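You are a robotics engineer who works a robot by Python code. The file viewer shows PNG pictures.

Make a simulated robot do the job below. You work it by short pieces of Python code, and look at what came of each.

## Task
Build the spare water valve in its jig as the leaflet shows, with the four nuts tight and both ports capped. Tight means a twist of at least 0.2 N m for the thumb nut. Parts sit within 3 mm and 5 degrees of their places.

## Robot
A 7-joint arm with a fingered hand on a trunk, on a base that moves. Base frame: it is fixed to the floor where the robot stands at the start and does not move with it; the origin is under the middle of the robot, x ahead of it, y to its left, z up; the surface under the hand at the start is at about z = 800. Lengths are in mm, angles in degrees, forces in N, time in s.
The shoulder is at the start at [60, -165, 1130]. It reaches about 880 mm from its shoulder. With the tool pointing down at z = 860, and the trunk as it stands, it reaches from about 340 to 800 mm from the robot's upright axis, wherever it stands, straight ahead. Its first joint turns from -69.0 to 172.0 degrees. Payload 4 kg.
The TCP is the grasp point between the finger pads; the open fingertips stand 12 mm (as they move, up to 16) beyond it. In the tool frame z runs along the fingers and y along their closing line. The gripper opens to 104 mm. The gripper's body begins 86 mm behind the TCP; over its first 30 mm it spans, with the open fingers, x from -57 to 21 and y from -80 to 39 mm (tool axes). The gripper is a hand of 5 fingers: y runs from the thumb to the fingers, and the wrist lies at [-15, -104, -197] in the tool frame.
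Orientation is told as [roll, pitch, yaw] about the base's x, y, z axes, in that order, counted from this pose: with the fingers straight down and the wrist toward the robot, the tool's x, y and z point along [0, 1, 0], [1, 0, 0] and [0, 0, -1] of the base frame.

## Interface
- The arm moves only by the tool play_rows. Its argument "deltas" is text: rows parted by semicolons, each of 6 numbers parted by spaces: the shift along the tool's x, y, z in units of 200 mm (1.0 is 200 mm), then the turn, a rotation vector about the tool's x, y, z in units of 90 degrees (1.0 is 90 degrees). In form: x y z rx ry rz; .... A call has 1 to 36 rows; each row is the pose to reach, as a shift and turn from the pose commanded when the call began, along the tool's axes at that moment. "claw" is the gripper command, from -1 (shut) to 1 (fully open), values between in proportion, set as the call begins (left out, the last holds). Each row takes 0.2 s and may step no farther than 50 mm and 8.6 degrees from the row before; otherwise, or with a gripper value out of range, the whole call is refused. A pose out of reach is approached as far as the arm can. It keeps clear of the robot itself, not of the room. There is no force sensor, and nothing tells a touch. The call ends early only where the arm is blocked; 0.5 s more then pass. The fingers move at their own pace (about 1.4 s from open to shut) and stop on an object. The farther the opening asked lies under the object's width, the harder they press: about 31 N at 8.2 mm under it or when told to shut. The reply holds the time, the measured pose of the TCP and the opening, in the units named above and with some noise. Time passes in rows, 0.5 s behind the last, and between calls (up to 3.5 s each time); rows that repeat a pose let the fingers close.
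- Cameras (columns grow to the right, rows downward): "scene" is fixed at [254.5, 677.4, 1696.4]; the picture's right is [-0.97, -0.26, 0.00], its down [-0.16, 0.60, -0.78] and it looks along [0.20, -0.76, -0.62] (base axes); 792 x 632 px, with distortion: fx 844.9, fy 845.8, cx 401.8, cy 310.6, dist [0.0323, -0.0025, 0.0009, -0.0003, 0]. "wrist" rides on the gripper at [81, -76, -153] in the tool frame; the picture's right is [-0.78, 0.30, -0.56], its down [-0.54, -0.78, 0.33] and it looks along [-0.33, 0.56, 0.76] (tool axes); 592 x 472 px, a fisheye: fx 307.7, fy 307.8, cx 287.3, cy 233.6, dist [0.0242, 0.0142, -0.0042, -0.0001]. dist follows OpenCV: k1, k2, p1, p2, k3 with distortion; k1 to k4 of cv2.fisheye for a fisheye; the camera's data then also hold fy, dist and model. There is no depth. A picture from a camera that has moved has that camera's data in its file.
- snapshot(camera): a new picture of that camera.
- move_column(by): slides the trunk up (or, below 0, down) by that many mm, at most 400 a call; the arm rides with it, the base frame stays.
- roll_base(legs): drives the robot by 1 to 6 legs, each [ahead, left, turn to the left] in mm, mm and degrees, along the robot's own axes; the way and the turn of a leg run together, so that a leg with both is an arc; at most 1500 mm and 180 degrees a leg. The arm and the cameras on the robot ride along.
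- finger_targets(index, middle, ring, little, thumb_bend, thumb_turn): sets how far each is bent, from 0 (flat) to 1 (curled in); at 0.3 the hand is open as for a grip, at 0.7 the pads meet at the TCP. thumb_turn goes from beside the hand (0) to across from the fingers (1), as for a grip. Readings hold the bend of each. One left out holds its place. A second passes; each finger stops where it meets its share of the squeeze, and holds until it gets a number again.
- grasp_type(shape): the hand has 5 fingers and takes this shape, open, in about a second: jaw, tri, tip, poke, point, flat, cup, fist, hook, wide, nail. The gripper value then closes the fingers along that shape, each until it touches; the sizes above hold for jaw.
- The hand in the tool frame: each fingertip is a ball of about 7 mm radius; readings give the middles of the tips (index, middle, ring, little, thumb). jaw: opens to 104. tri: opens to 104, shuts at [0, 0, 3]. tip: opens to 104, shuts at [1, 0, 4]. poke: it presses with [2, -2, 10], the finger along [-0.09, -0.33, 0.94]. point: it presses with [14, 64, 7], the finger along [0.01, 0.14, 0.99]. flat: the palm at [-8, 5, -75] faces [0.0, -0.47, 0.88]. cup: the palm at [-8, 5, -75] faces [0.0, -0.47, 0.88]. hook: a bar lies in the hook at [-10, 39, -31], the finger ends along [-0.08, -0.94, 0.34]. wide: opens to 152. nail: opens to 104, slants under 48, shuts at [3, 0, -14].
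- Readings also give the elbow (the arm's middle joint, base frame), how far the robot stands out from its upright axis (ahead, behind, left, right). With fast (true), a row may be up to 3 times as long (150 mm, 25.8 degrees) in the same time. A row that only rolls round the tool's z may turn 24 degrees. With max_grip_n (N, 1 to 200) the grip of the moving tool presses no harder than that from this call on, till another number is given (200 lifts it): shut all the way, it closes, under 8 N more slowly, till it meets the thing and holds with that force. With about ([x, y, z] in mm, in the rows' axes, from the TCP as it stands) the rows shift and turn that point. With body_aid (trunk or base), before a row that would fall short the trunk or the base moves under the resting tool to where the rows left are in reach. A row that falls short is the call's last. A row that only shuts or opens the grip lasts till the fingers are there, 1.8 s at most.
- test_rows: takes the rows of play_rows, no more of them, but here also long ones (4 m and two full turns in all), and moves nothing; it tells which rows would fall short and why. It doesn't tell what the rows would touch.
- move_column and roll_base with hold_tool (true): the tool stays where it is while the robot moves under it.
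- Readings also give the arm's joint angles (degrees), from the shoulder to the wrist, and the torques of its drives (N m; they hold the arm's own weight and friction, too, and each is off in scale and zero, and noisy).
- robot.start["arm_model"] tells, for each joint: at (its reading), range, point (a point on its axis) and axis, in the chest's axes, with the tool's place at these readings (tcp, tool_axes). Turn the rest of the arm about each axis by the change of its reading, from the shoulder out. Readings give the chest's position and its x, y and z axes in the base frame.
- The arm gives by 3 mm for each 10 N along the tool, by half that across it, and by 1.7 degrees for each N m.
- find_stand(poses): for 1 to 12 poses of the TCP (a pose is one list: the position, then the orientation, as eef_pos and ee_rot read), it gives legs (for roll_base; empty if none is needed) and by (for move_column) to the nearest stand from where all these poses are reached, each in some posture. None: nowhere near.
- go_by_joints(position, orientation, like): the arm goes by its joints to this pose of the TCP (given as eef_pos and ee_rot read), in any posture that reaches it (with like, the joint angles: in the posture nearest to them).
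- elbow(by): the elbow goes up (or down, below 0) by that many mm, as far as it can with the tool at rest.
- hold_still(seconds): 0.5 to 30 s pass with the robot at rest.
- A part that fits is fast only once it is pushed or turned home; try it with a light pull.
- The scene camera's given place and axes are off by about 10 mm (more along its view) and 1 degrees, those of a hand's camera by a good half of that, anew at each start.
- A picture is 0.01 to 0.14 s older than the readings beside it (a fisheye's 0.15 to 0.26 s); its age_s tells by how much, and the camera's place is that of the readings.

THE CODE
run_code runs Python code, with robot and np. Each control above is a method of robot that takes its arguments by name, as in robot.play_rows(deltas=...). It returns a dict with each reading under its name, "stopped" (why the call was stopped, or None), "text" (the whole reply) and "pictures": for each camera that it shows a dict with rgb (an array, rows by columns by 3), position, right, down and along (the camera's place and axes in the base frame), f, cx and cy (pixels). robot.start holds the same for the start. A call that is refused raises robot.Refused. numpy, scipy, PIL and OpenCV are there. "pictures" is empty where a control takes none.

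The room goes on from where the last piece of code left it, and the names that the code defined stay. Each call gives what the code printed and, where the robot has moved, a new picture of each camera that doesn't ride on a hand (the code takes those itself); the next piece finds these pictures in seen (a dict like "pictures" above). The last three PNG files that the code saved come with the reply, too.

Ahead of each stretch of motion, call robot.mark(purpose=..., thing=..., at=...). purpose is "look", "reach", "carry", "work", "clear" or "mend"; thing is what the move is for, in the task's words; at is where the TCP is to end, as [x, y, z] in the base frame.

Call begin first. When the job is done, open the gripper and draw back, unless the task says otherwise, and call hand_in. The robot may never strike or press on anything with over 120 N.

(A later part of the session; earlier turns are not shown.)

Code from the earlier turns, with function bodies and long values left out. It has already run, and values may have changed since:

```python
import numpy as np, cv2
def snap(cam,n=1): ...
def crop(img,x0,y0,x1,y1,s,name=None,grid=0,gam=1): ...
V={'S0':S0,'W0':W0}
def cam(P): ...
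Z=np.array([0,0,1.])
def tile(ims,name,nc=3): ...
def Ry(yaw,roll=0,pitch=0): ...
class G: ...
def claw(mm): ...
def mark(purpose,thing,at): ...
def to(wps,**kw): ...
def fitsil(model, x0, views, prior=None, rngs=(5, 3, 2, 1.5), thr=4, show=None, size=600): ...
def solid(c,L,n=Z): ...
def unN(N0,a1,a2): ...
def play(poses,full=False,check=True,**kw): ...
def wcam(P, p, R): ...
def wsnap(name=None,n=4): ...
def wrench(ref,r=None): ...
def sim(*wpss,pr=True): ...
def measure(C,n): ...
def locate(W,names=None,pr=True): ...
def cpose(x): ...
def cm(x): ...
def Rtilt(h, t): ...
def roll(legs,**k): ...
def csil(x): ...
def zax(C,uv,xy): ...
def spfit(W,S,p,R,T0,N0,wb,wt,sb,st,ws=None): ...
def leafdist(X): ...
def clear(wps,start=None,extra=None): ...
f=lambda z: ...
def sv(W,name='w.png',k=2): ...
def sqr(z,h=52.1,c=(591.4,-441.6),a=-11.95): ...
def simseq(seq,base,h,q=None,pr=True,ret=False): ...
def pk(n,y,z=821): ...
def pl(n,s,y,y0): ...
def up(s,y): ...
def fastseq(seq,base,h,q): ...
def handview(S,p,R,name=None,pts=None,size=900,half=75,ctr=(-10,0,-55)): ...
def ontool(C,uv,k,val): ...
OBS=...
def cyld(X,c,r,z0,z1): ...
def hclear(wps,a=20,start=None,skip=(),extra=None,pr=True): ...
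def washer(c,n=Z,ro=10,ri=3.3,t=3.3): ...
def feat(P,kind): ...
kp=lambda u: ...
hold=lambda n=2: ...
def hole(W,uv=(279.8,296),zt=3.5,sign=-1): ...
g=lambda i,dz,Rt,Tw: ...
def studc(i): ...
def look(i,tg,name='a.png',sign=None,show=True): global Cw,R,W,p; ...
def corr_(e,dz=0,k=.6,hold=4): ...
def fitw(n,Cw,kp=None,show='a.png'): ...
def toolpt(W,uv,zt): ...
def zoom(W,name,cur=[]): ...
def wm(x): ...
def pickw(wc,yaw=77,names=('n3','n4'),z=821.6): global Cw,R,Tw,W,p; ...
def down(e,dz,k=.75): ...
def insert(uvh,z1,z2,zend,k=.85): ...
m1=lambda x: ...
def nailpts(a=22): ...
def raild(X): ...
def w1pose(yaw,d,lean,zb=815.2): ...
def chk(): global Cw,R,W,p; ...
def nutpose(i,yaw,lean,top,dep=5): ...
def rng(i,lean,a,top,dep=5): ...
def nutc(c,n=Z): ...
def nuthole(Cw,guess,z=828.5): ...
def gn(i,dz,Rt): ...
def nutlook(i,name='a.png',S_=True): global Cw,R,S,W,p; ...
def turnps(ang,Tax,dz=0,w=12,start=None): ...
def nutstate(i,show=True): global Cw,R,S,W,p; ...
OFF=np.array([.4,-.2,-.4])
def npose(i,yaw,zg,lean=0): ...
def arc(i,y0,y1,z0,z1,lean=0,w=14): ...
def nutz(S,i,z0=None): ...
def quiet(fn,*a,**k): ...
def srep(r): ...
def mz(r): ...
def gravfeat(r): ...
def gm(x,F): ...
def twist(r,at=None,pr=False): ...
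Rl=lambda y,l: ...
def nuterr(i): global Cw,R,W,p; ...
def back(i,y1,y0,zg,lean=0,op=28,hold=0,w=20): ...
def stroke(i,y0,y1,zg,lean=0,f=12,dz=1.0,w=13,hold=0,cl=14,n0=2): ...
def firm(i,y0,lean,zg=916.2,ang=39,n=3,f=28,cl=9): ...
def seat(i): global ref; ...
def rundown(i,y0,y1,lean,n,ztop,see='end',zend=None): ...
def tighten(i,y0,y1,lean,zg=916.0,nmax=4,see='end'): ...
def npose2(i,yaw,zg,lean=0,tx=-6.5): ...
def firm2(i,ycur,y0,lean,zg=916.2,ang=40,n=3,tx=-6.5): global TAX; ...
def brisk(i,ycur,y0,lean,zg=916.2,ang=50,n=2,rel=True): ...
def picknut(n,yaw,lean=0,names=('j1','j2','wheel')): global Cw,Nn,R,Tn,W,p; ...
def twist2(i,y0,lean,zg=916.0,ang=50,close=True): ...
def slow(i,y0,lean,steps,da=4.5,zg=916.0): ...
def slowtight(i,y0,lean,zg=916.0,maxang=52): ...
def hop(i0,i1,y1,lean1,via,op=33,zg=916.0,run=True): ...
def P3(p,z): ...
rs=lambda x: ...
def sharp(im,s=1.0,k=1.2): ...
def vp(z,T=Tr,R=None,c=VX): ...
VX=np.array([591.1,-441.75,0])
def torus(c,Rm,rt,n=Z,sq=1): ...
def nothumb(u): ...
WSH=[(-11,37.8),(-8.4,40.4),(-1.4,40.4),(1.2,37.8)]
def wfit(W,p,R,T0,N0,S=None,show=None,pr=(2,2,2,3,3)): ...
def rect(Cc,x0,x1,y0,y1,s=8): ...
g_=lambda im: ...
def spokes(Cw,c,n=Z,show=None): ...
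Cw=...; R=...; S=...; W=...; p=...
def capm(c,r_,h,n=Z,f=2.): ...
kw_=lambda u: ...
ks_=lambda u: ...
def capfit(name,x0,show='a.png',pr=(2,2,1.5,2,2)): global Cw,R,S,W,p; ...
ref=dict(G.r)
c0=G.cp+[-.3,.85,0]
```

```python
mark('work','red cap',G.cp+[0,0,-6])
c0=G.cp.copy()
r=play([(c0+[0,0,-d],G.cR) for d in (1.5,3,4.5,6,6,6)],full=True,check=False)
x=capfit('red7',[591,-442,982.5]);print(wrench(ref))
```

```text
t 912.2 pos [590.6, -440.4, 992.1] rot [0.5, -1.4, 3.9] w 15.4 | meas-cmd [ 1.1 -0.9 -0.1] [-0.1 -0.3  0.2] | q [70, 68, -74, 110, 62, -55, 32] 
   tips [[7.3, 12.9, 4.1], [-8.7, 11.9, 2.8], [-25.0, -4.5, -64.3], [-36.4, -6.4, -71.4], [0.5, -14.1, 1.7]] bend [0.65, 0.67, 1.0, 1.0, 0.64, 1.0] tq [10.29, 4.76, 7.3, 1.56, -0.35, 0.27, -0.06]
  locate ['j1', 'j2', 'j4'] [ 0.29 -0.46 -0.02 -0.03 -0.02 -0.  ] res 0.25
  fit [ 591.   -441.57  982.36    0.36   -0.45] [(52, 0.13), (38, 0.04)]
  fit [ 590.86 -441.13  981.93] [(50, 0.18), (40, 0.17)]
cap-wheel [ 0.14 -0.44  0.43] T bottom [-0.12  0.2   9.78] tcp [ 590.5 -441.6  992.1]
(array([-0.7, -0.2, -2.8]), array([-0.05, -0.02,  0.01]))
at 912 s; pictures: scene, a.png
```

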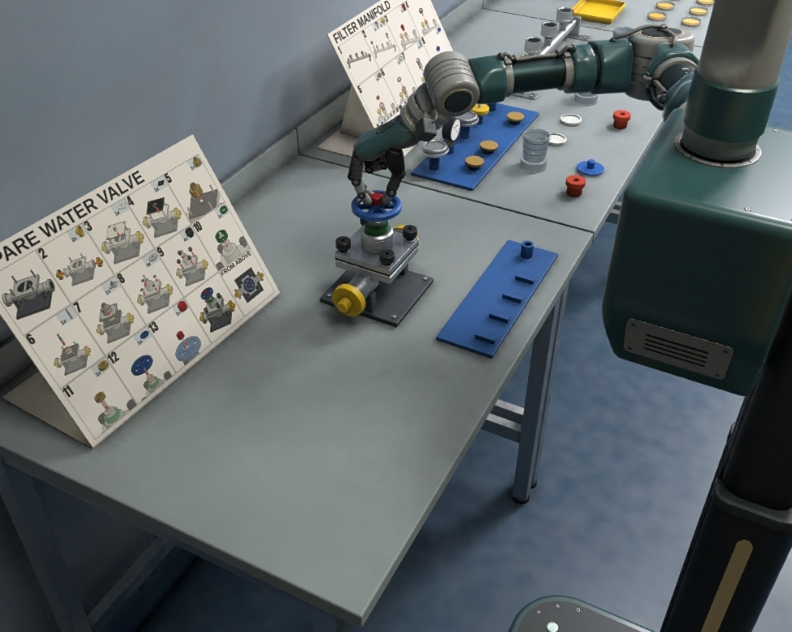

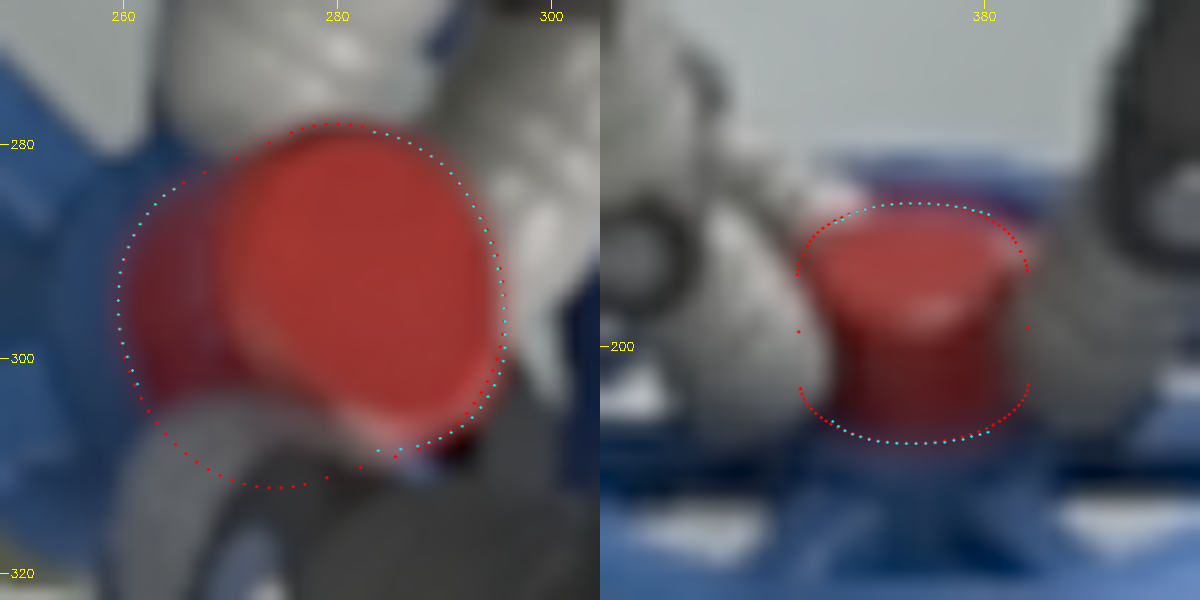

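```python
c0=G.cp.copy()
r=play([(c0+[0,0,d],G.cR) for d in (2,4,6,6,6)],full=True,check=False)
x=capfit('red8',[591,-442,984],pr=(2,2,3,2,2));print(wrench(ref))
```

```text
t 913.3 pos [590.4, -441.0, 996.5] rot [0.4, -1.3, 3.9] w 14.5 | meas-cmd [ 0.9 -1.5 -1.7] [-0.2 -0.2  0.2] | q [70, 68, -74, 111, 63, -56, 32] 
   tips [[7.3, 12.9, 4.1], [-8.7, 11.9, 2.8], [-25.0, -4.5, -64.3], [-36.4, -6.4, -71.4], [-0.5, -14.7, 3.4]] bend [0.65, 0.67, 1.0, 1.0, 0.65, 1.0] tq [12.74, 3.91, 8.17, 1.34, -0.35, 0.52, -0.05]
  locate ['j1', 'j2', 'j4'] [-0.4  -0.15 -0.27 -0.01  0.03  0.01] res 0.31
  fit [ 590.84 -441.79  986.22    0.82    1.49] [(52, 0.08), (37, 0.15)]
  fit [ 590.92 -441.38  982.04] [(51, 0.14), (40, 0.2)]
cap-wheel [-0.08 -0.41  4.18] T bottom [-1.02  0.33 10.91] tcp [ 590.2 -440.9  997.1]
(array([-0.7, -0. , -0. ]), array([-0.04,  0.03,  0.03]))
at 913 s; pictures: scene, a.png
```

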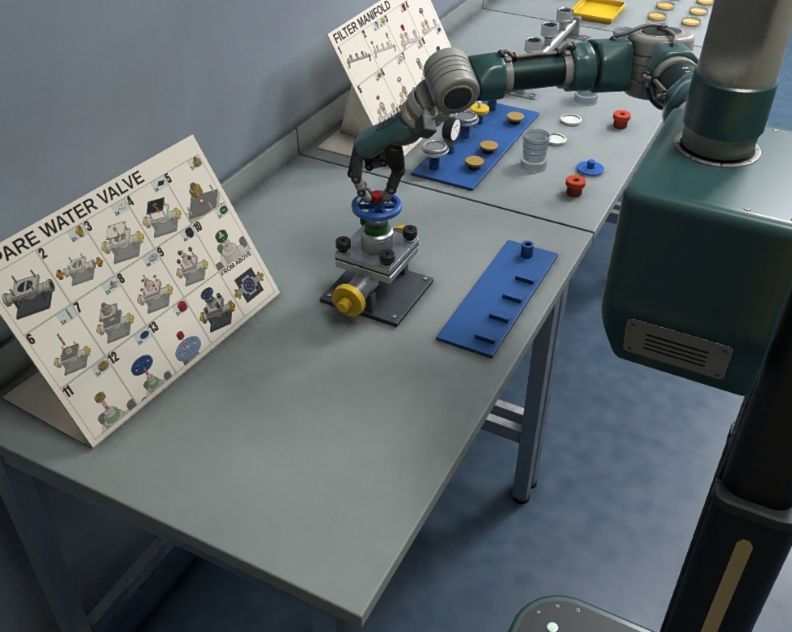

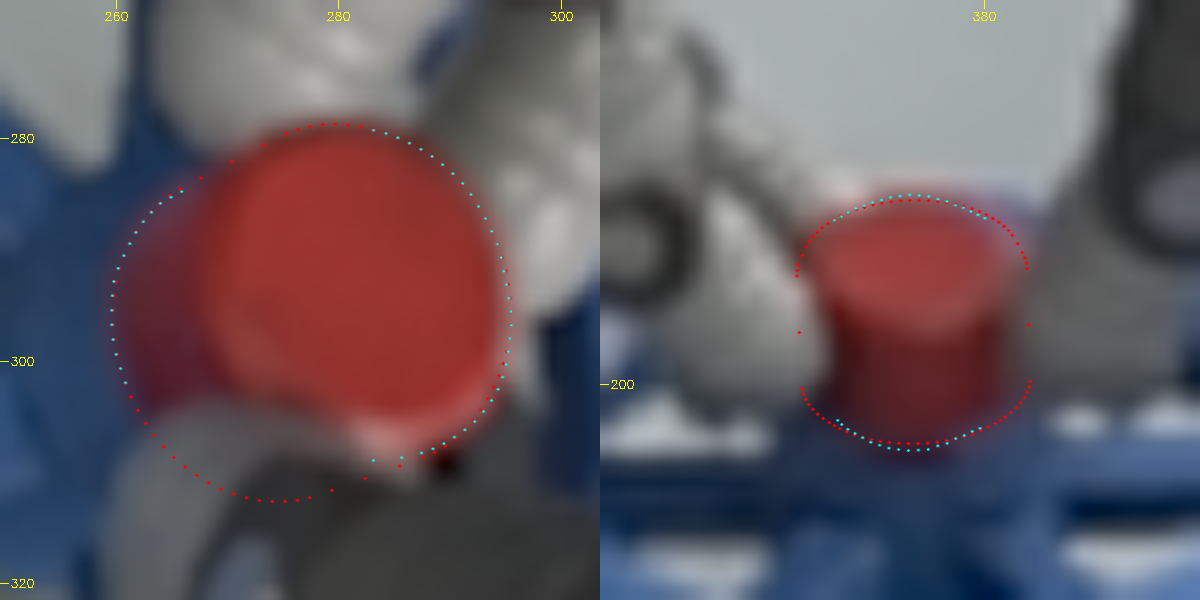

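```python
mark('work','red cap',G.cp+[0,0,-4])
c0=G.cp.copy();print(c0)
r=play([(c0+[0,0,d],G.cR) for d in (3,5.5,5.5,4,2,0,-2,-3.5,-4.5,-4.5,-4.5)],full=True,check=False)
x=capfit('red9',[591,-442,983],pr=(2,2,3,2,2));print(wrench(ref))
if x[2]<983.6:
    c1=G.cp.copy()
    r=play([(c1+[0,0,d],G.cR) for d in (0,1,7,14,19)],check=False,claw=claw(27),max_grip_n=20)
    r=play([(c1+[0,0,19],G.cR)]*2,full=True,check=False,claw=claw(0),max_grip_n=20)
    W=wsnap('red10',4);p,R=locate(W,['j1','j2','j4']);print(p);S=snap('scene',8)
    tile([crop(sharp(W['rgb']),225,240,345,360,7,gam=.7),crop(sharp(S['rgb']),346,165,406,225,14,gam=.7)],'b.png')
```

```text
[ 589.55 -439.45  998.21]
t 915.6 pos [591.3, -441.8, 993.1] rot [0.4, -1.4, 3.9] w 14.4 | meas-cmd [ 1.8 -2.3 -0.6] [-0.2 -0.3  0.2] | q [70, 68, -74, 111, 62, -56, 32] 
   tips [[7.3, 12.9, 4.1], [-8.7, 11.9, 2.8], [-25.0, -4.5, -64.3], [-36.4, -6.4, -71.4], [-0.5, -14.7, 3.4]] bend [0.65, 0.67, 1.0, 1.0, 0.65, 1.0] tq [12.1, 4.6, 8.15, 0.63, -0.28, 0.48, -0.05]
  locate ['j1', 'j2', 'j4'] [-0.28  0.29 -0.13  0.01  0.02  0.03] res 0.21
  fit [ 590.96 -441.52  982.47    0.87    1.33] [(52, 0.12), (38, 0.08)]
  fit [ 590.96 -441.34  981.98] [(50, 0.18), (40, 0.15)]
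cap-wheel [ 0.   -0.18  0.49] T bottom [-0.74  0.23 10.62] tcp [ 590.4 -440.9  993.1]
(array([-0.5, -0.4, -0.8]), array([0.03, 0.04, 0.05]))
t 917.8 pos [590.9, -442.5, 1010.9] rot [0.4, -1.3, 3.9] w 27.6 | meas-cmd [ 1.4 -3.  -1.8] [-0.2 -0.2  0.2] | q [71, 68, -73, 111, 64, -58, 32] 
t 919.7 pos [590.9, -440.6, 1010.7] rot [0.4, -1.3, 3.9] w 0.1 | meas-cmd [ 1.4 -1.1 -2. ] [-0.2 -0.2  0.2] | q [71, 68, -73, 111, 64, -58, 32] 
   tips [[6.9, 3.9, 4.3], [-11.1, 0.4, 2.5], [-25.1, -6.5, -59.0], [-35.3, -6.5, -65.1], [-1.2, -1.9, 2.0]] bend [0.71, 0.72, 0.98, 0.99, 0.71, 1.0] tq [12.29, 4.07, 8.29, 1.28, -0.38, 0.55, -0.01]
  locate ['j1', 'j2', 'j4'] [-0.07 -0.42  0.32 -0.03 -0.    0.  ] res 0.41
[ 590.52 -440.88 1010.94]
at 920 s; pictures: scene, a.png, b.png
```

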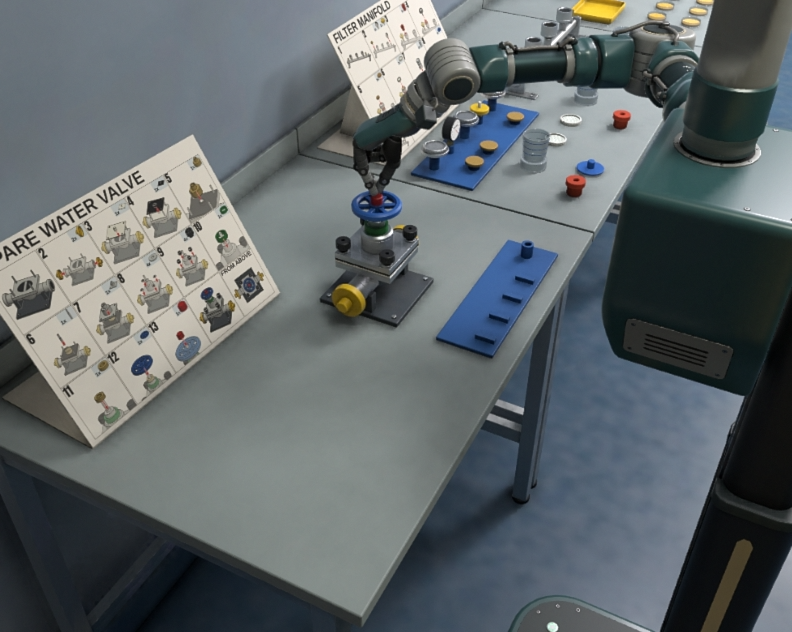

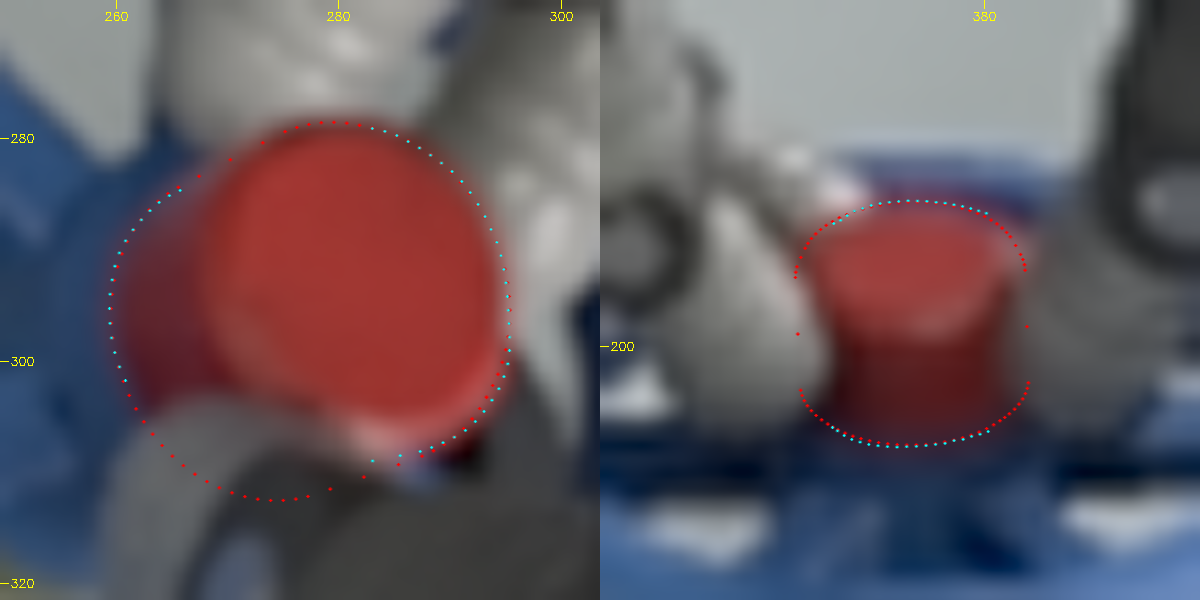

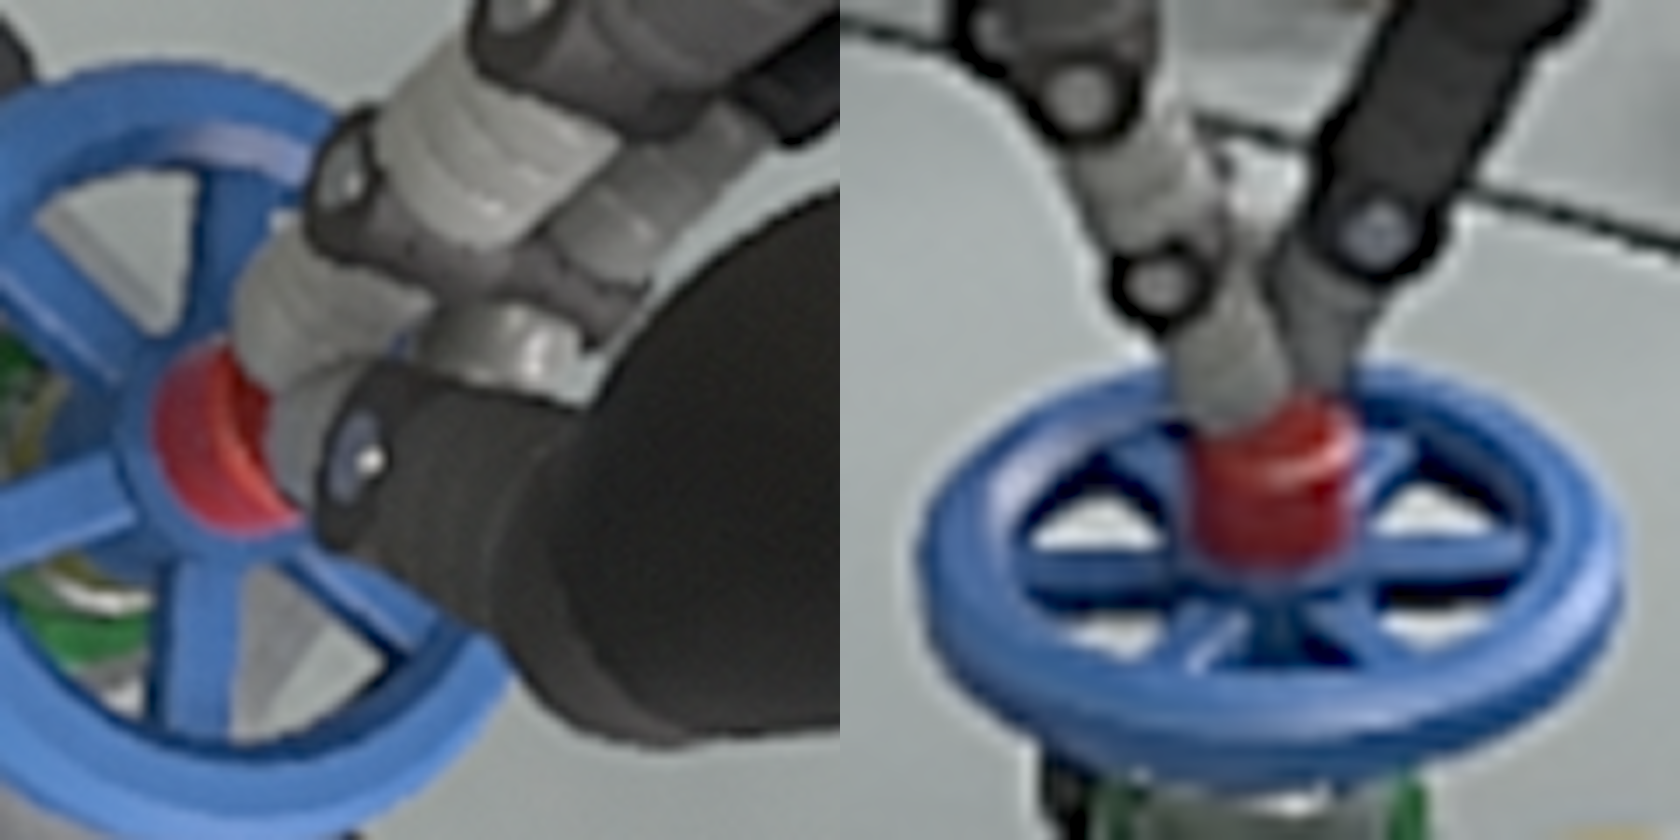

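```python
ref=dict(G.r);c0=G.cp+[.2,-.4,0]
r=play([(c0+[0,0,-d],G.cR) for d in (3,6,8,10,12,14,14)],full=True,check=False);f=wrench(ref);print(f)
if abs(f[0][2])<24:
    r=play([(c0+[0,0,-d],G.cR) for d in (16,18,19.5,19.5)],full=True,check=False);f=wrench(ref);print(f)
W=wsnap('red11',4);p,R=locate(W,['j1','j2','j4']);print(p);S=snap('scene',8)
tile([crop(sharp(W['rgb']),225,240,345,360,7,gam=.7),crop(sharp(S['rgb']),346,165,406,225,14,gam=.7)],'b.png');
```

```text
t 921.6 pos [591.4, -439.2, 1001.4] rot [0.6, -1.6, 4.1] w 0.1 | meas-cmd [1.7 0.7 2.7] [ 0.1 -0.5  0.4] | q [70, 68, -73, 111, 63, -56, 32] 
   tips [[9.4, 0.8, 3.2], [-9.8, -6.1, -1.0], [-24.7, -4.6, -64.8], [-37.0, -5.0, -69.9], [0.2, 7.0, -2.4]] bend [0.71, 0.74, 1.0, 1.0, 0.77, 1.0] tq [9.68, 6.29, 5.81, -0.14, -1.01, -0.34, -0.22]
(array([ 0.9, -3.8, -5.7]), array([-0.03, -0.04,  0.02]))
t 922.5 pos [591.3, -439.4, 999.2] rot [0.8, -1.7, 3.9] w 0.1 | meas-cmd [1.6 0.5 6. ] [ 0.3 -0.5  0.2] | q [69, 68, -73, 110, 63, -56, 32] 
   tips [[9.4, 0.8, 3.2], [-9.7, -6.7, -2.0], [-24.7, -4.6, -64.8], [-37.0, -5.0, -69.9], [0.2, 7.0, -2.4]] bend [0.71, 0.75, 1.0, 1.0, 0.77, 1.0] tq [5.47, 6.42, 2.66, -0.95, -0.32, -1.08, -0.3]
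(array([ -0.3,  -3. , -13.1]), array([ 0.07, -0.01,  0.1 ]))
  locate ['j1', 'j2', 'j4'] [ 0.24 -0.67  0.1  -0.04 -0.02  0.  ] res 0.14
[ 591.71 -439.    999.47]
at 923 s; pictures: scene, b.png
```

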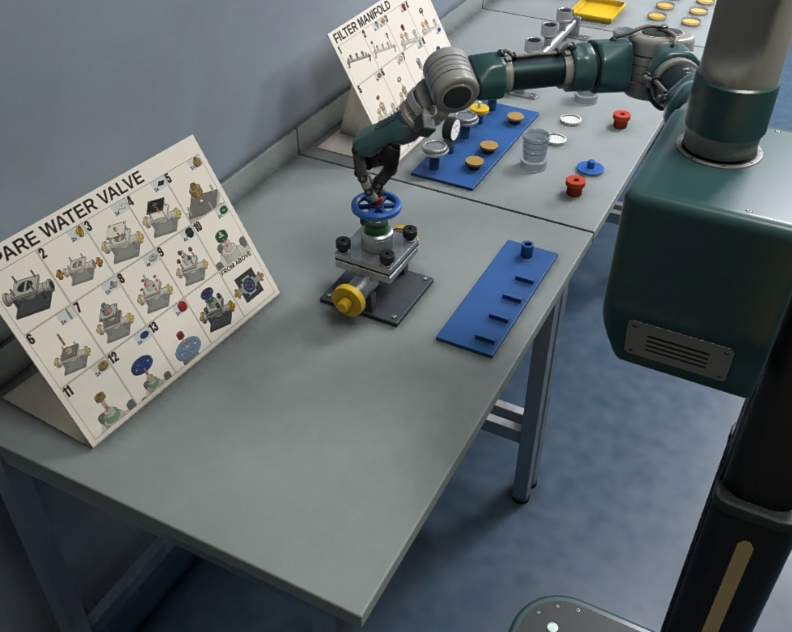

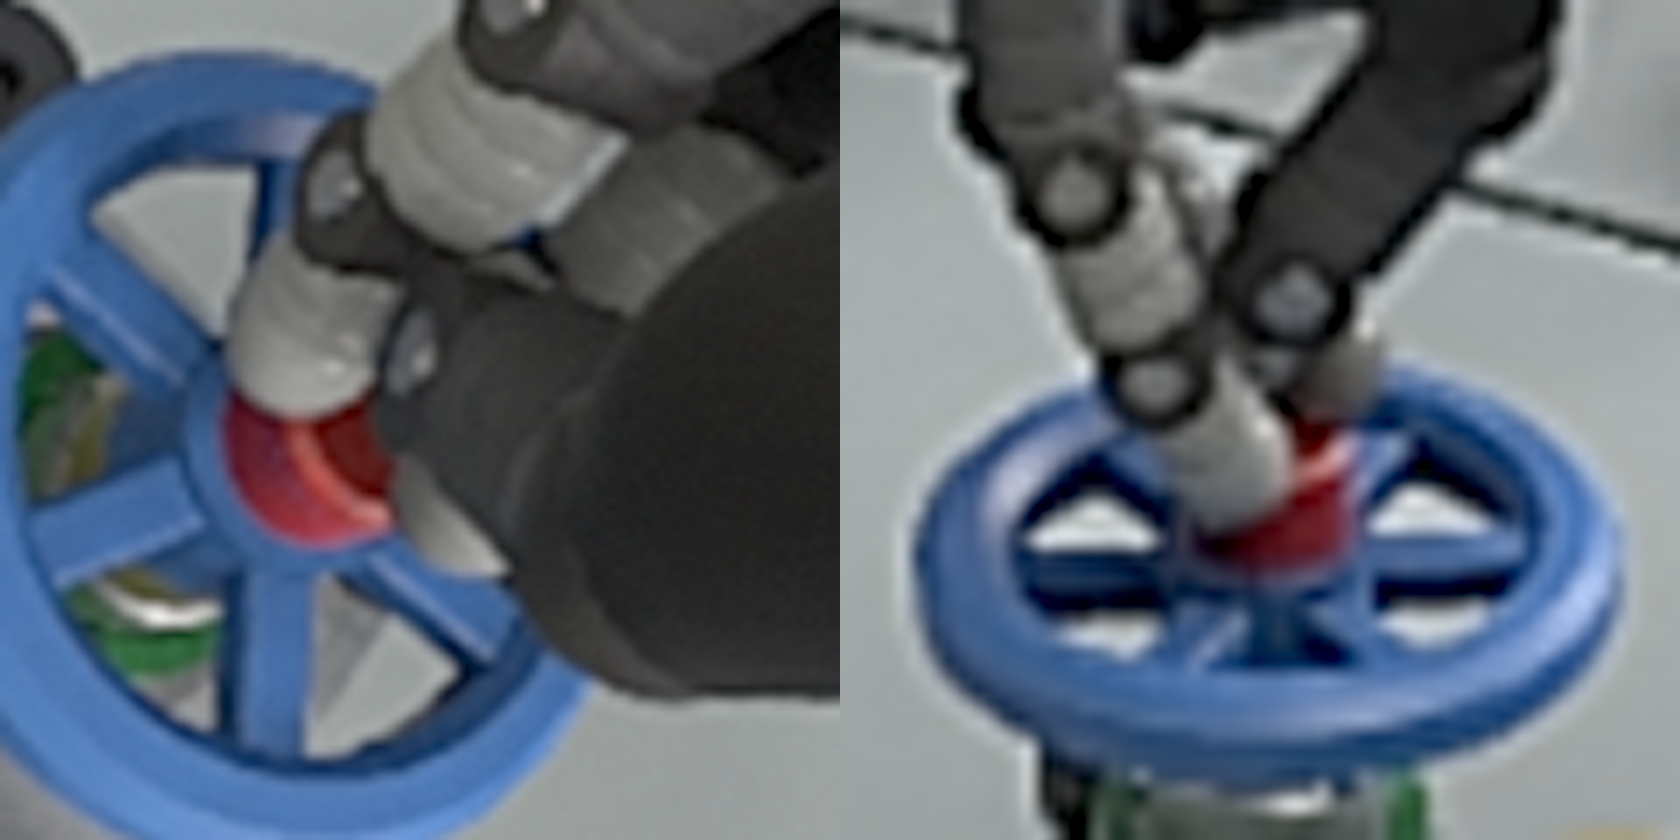

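```python
r=play([(c0+[0,0,-d],G.cR) for d in (22,24.5,24.5)],full=True,check=False);f=wrench(ref);print(f)
r=play([(c0+[0,0,-d],G.cR) for d in (19,12,5,0)],check=False)
r=play([(c0,G.cR)]*1,check=False,claw=claw(30),max_grip_n=20,full=True)
W=wsnap('red12',6);p,R=locate(W,['j1','j2','j4']);print(p);S=snap('scene',10);Cw=wcam(W,p,R)
x=fitsil(lambda x:[capm(x[:3],9.85,13.2,unN(Z,x[3],x[4]))],[591,-441.6,982.3,0,0],[(Cw,'red',1,None),(cam(S),'red',.7,None)],prior=(2,2,2,2,2),rngs=(3,2,1.5),show='a.png')
xw=fitsil(lambda x:[solid(x[:3],WSH)],[591,-441.7,982],[(Cw,'blue',1,lambda u:(u[:,0]<262)&(u[:,1]<335)),(cam(S),'blue',.7,lambda u:u[:,1]>203)],rngs=(2,1.5),prior=[.5,.5,.5])
print('spokes',spokes(cam(S),P3(VX,982)),spokes(Cw,P3(VX,982)))
tile([crop(sharp(W['rgb']),195,230,335,370,6,gam=.7),crop(sharp(S['rgb']),346,165,406,225,14,gam=.7)],'b.png');
```

```text
t 923.2 pos [592.1, -438.1, 999.8] rot [0.8, -2.2, 4.1] w 0.1 | meas-cmd [ 2.4  1.8 11.6] [ 0.3 -1.   0.4] | q [69, 68, -73, 110, 63, -55, 32] 
   tips [[7.4, -0.1, 2.9], [-9.5, -6.7, -1.9], [-24.7, -4.6, -64.8], [-37.0, -5.0, -69.9], [-0.3, 8.9, -3.3]] bend [0.72, 0.75, 1.0, 1.0, 0.77, 1.0] tq [2.22, 6.23, 0.05, -2.13, -0.47, -1.97, -0.37]
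(array([  0.5,  -4.6, -20.1]), array([0.04, 0.  , 0.02]))
t 924.5 pos [590.2, -441.6, 1011.1] rot [0.7, -1.3, 3.8] w 0.1 | meas-cmd [ 0.5 -1.7 -1.6] [ 0.1 -0.1  0.1] | q [71, 68, -72, 111, 65, -58, 31] 
t 925.7 pos [590.3, -441.2, 1010.9] rot [0.7, -1.3, 3.8] w 29.5 | meas-cmd [ 0.6 -1.3 -1.8] [ 0.1 -0.1  0.1] | q [71, 68, -72, 111, 65, -58, 31] 
   tips [[8.9, 21.7, 4.0], [-8.2, 21.5, 4.8], [-25.5, -6.9, -54.9], [-35.7, -7.1, -61.7], [0.5, -23.1, 2.0]] bend [0.59, 0.59, 0.95, 0.96, 0.58, 1.0] tq [12.25, 4.6, 7.95, 0.98, -0.39, 0.55, 0.0]
  locate ['j1', 'j2', 'j4'] [ 0.55 -0.04  0.23  0.   -0.04 -0.02] res 0.33
[ 590.81 -441.39 1011.06]
  fit [ 590.67 -442.15  981.47   -1.03   -0.5 ] [(80, 0.17), (80, 0.09)]
  fit [ 590.71 -442.34  981.83] [(54, 0.36), (40, 0.12)]
spokes 19.511461413682127 21.137369777342062
at 926 s; pictures: scene, a.png, b.png
```

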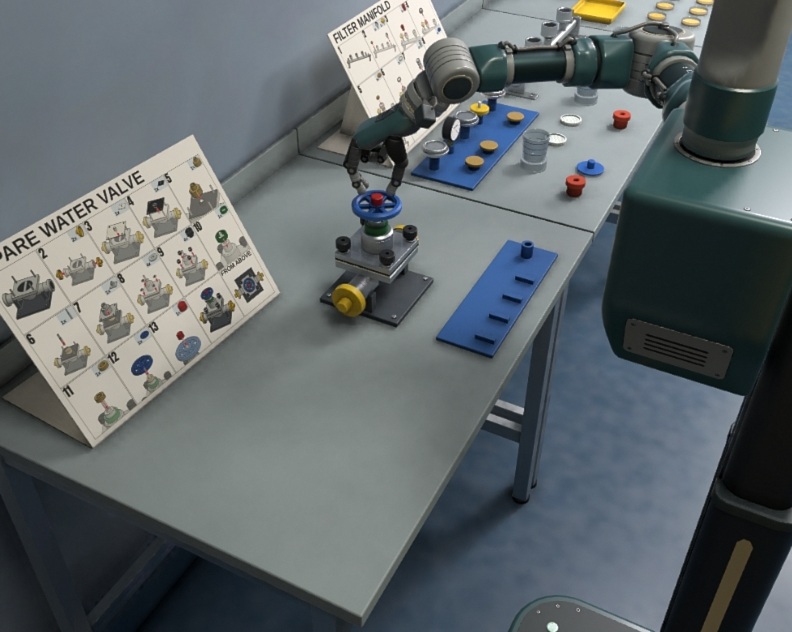

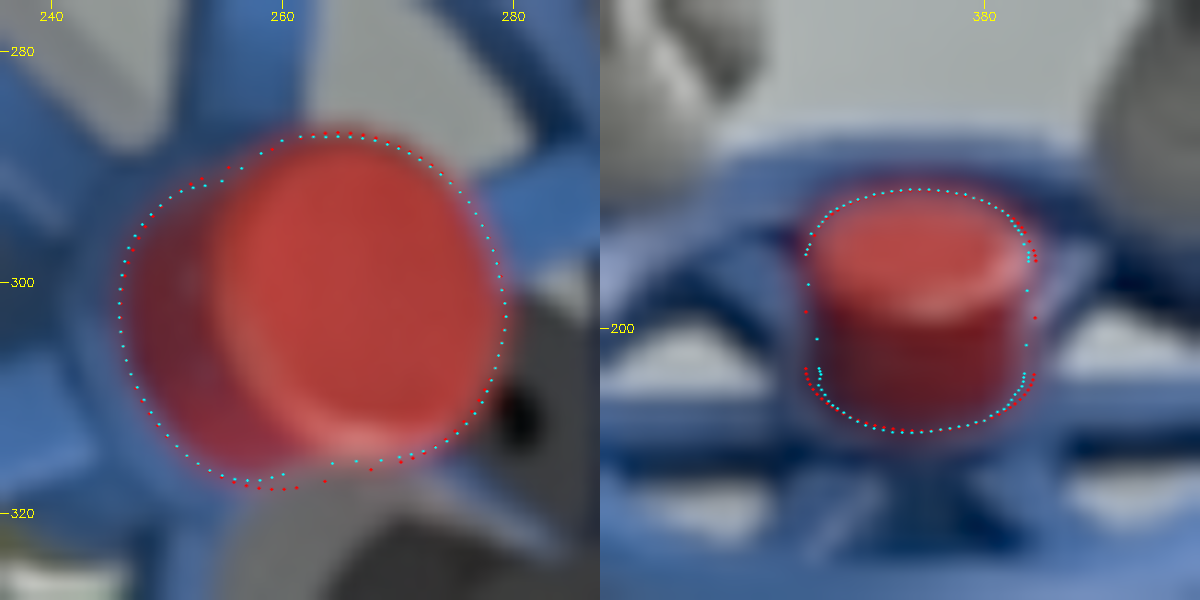

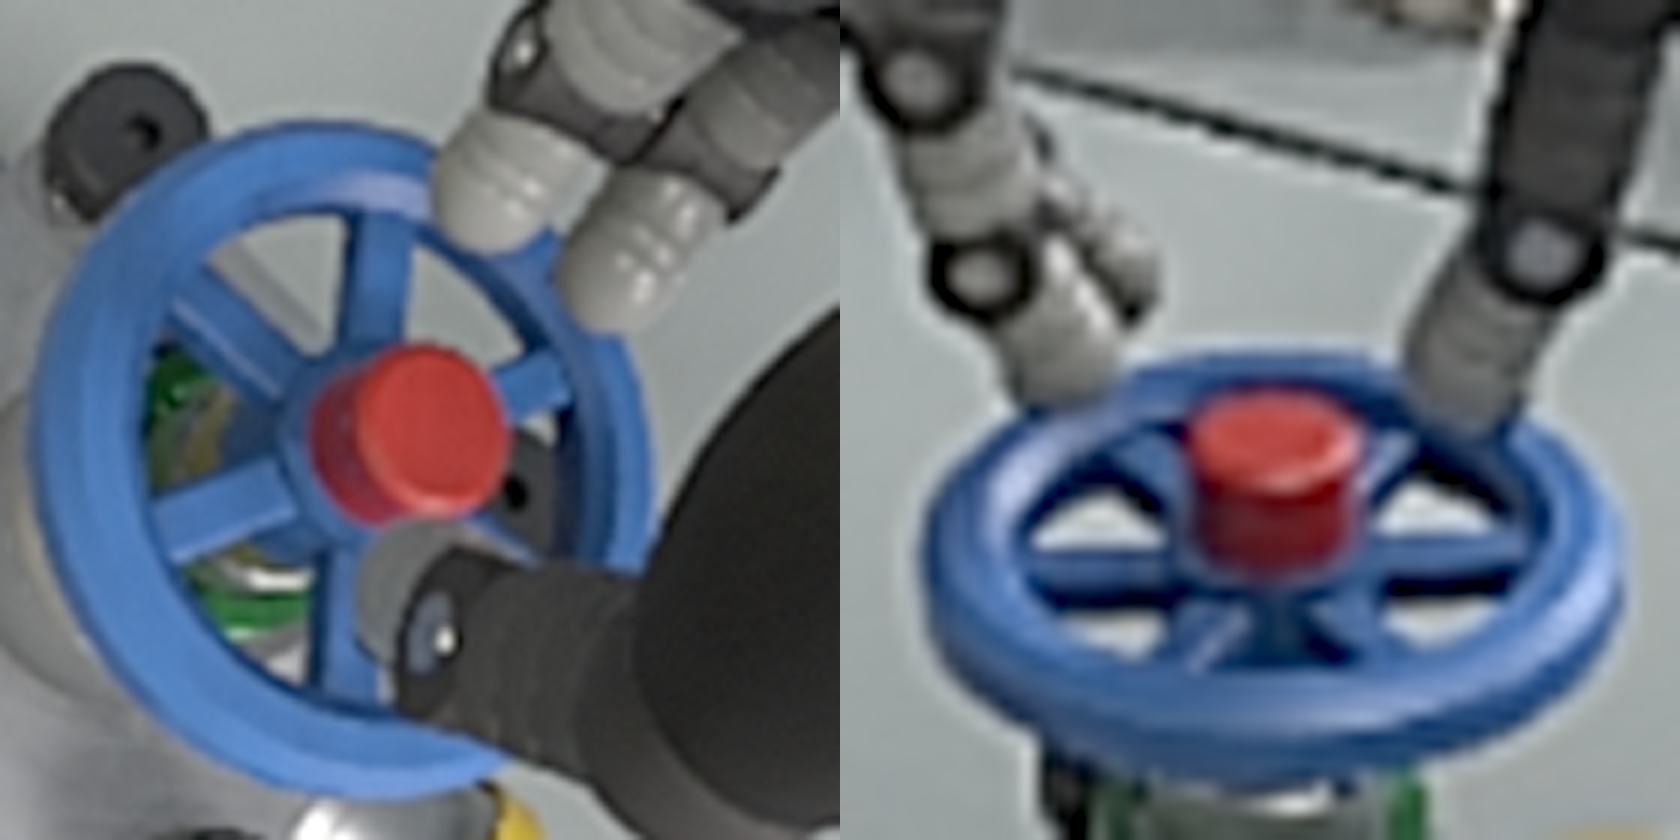

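```python
c1=G.cp+[.2,-.4,-16.8]
r=play([(G.cp+(c1-G.cp)*t,G.cR) for t in (.35,.75,1,1)],check=False)
r=play([(c1,G.cR)]*3,full=True,check=False,claw=claw(11),max_grip_n=6);ref=dict(G.r)
x0=capfit('red13',[591,-442,982],pr=(2,2,3,2,2),show='b.png')
r=play([(c1+[0,0,d],G.cR) for d in (1.5,3,4.5,4.5,4.5)],full=True,check=False)
x=capfit('red14',[591,-442,983],pr=(2,2,3,2,2));print(wrench(ref))
```

```text
t 926.6 pos [591.0, -442.6, 995.4] rot [0.7, -1.3, 3.8] w 29.6 | meas-cmd [ 1.1 -2.3 -0.5] [ 0.1 -0.1  0.1] | q [70, 68, -75, 110, 63, -56, 32] 
t 928.3 pos [591.1, -442.6, 995.3] rot [0.7, -1.2, 3.9] w 14.7 | meas-cmd [ 1.2 -2.3 -0.6] [ 0.1 -0.   0.2] | q [70, 68, -75, 110, 63, -56, 32] 
   tips [[8.3, 12.6, 3.6], [-8.7, 12.9, 4.0], [-25.9, -7.5, -61.1], [-36.3, -7.9, -67.8], [-0.7, -16.1, 2.8]] bend [0.65, 0.66, 1.0, 1.0, 0.64, 1.0] tq [12.28, 4.57, 8.42, 1.34, -0.31, 0.56, -0.01]
  locate ['j1', 'j2', 'j4'] [ 0.09  0.24  0.09  0.02 -0.01 -0.01] res 0.28
  fit [ 590.94 -442.04  981.44    0.36   -0.37] [(48, 0.12), (37, 0.17)]
  fit [ 591.12 -442.    982.08] [(51, 0.15), (40, 0.27)]
cap-wheel [-0.18 -0.04 -0.64] T bottom [-0.26 -0.07 14.01] tcp [ 590.7 -442.   995.4]
t 929.4 pos [590.8, -442.2, 998.2] rot [0.8, -1.2, 3.8] w 14.6 | meas-cmd [ 0.9 -1.9 -2.2] [ 0.2 -0.   0.1] | q [71, 68, -75, 110, 64, -56, 32] 
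   tips [[8.3, 12.6, 3.6], [-8.7, 12.9, 4.0], [-24.8, -5.2, -64.9], [-37.5, -5.3, -70.1], [-0.7, -16.1, 2.8]] bend [0.65, 0.66, 1.0, 1.0, 0.64, 1.0] tq [12.73, 4.2, 8.41, 1.49, -0.36, 0.66, 0.0]
  locate ['j1', 'j2', 'j4'] [-0.29  0.13 -0.23  0.01  0.02 -0.01] res 0.46
  fit [ 591.14 -442.32  983.98   -0.09   -1.61] [(48, 0.08), (38, 0.11)]
  fit [ 590.64 -441.97  981.91] [(51, 0.18), (40, 0.15)]
cap-wheel [ 0.5  -0.35  2.07] T bottom [-0.09  0.11 14.31] tcp [ 590.7 -442.4  998.3]
(array([0.5, 0.2, 0.2]), array([-0.02, -0.  , -0.01]))
at 929 s; pictures: scene, b.png, a.png
```

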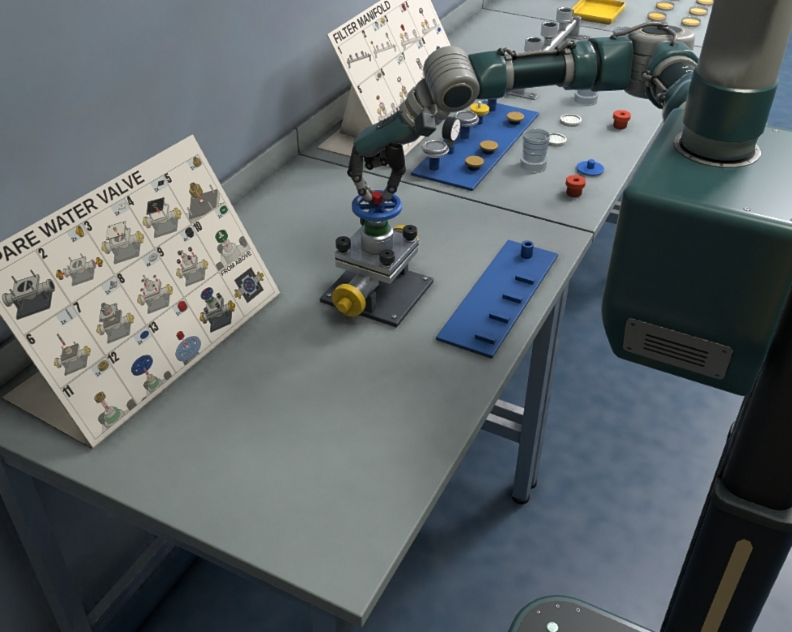

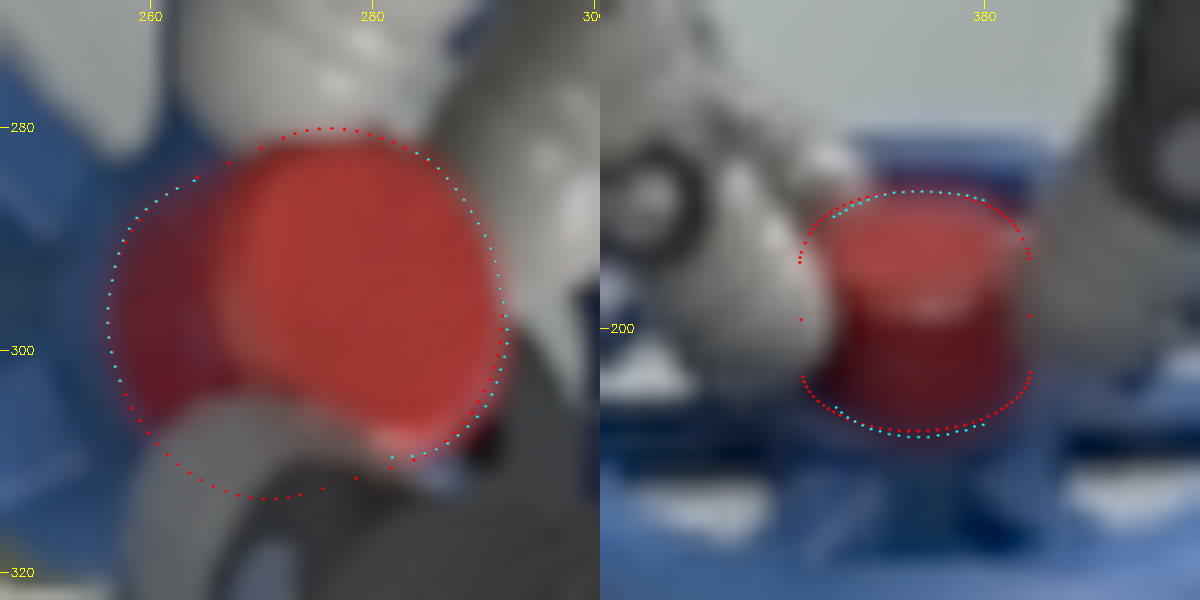

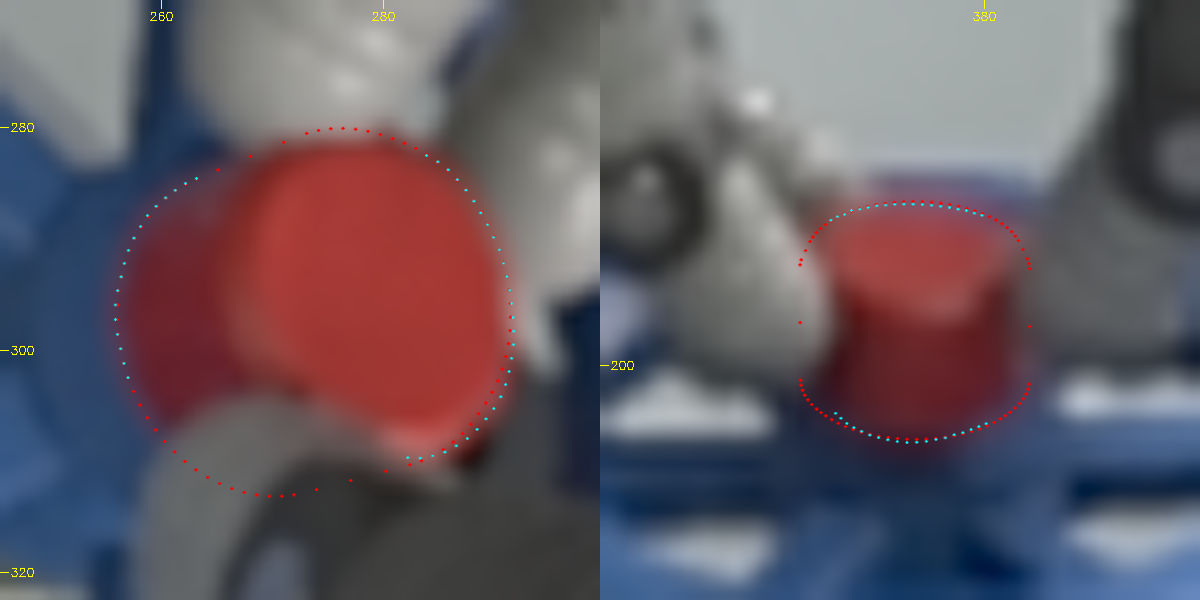

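```python
r=play([(c1+[0,0,d],G.cR) for d in (2.5,0,-2,-3.5,-3.5,-3.5)],full=True,check=False);print(wrench(ref))
x=capfit('red15',[591,-442,982],pr=(2,2,3,2,2))
mark('clear','red cap',[545,-385,1075])
r=play([(c1+[0,0,d],G.cR) for d in (-1,1,8,18,30)],check=False,claw=claw(40),max_grip_n=20)
G.op=OFF.copy();G.oR=np.eye(3)
wps=[(P3((575,-425),1055),Ry(2)),(P3((520,-385),1085),Ry(0))]
OBS['red']=(VX[:2],10,982,995.5);hclear(wps,a=27);sim(wps)
to(wps,v=30,hold=3,claw=claw(70),full=True)
W=wsnap('final',10);sv(W,'w.png',3)
S=snap('scene',16);V['S_final']=S;crop(sharp(S['rgb']),315,180,445,330,9,'b.png',gam=.8);
```

```text
t 930.9 pos [590.7, -441.9, 993.7] rot [0.7, -1.4, 3.8] w 14.6 | meas-cmd [ 0.8 -1.6  1.3] [ 0.1 -0.2  0.1] | q [70, 68, -75, 110, 63, -55, 32] 
   tips [[8.3, 12.6, 3.6], [-8.9, 12.8, 3.3], [-24.8, -5.2, -64.9], [-37.5, -5.3, -70.1], [-0.7, -16.1, 2.8]] bend [0.65, 0.66, 1.0, 1.0, 0.64, 1.0] tq [9.36, 4.13, 6.21, 1.03, -0.31, 0.17, -0.01]
(array([ 1.6,  0.1, -6.1]), array([-0.02, -0.01, -0.06]))
  locate ['j1', 'j2', 'j4'] [ 0.91 -0.09  0.07 -0.01 -0.05  0.01] res 0.24
  fit [ 590.61 -441.84  981.54   -0.09   -0.34] [(49, 0.15), (38, 0.1)]
  fit [ 590.4  -441.75  981.94] [(50, 0.19), (40, 0.13)]
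cap-wheel [ 0.21 -0.09 -0.4 ] T bottom [ 0.09 -0.3  12.54] tcp [ 590.6 -442.1  994.1]
t 932.4 pos [590.8, -442.0, 1024.4] rot [0.9, -1.2, 3.8] w 39.6 | meas-cmd [ 0.9 -1.7 -1.5] [ 0.3 -0.   0.1] | q [73, 68, -73, 111, 66, -59, 31] 
  clearance [(np.float64(27.7), 'red', 'md', [587, -437, 1032]), (np.float64(35.4), 'wheel', 'th', [587, -437, 1032]), (np.float64(36.3), 'sp2', 'md', [587, -437, 1032])]
  0      [79, 71, -69, 129, 67, -74, 47] margin j4 15  elbz 1213 sp 290 elb [181, -611, 1225]
t 934.1 pos [518.8, -387.1, 1081.6] rot [0.0, -0.3, 0.3] w 66.9 | meas-cmd [-0.8 -2.3 -3.8] [ 0.  -0.3  0.3] | q [78, 71, -68, 129, 67, -74, 47] 
   tips [[9.2, 41.7, 2.6], [-9.0, 41.4, 3.7], [-25.0, -7.1, -55.9], [-36.0, -8.8, -62.1], [0.0, -42.5, 3.6]] bend [0.43, 0.43, 0.95, 0.96, 0.45, 0.99] tq [11.22, 3.21, 7.24, -0.3, -0.46, 0.43, -0.03]
at 934 s; pictures: scene, a.png, w.png, b.png
```

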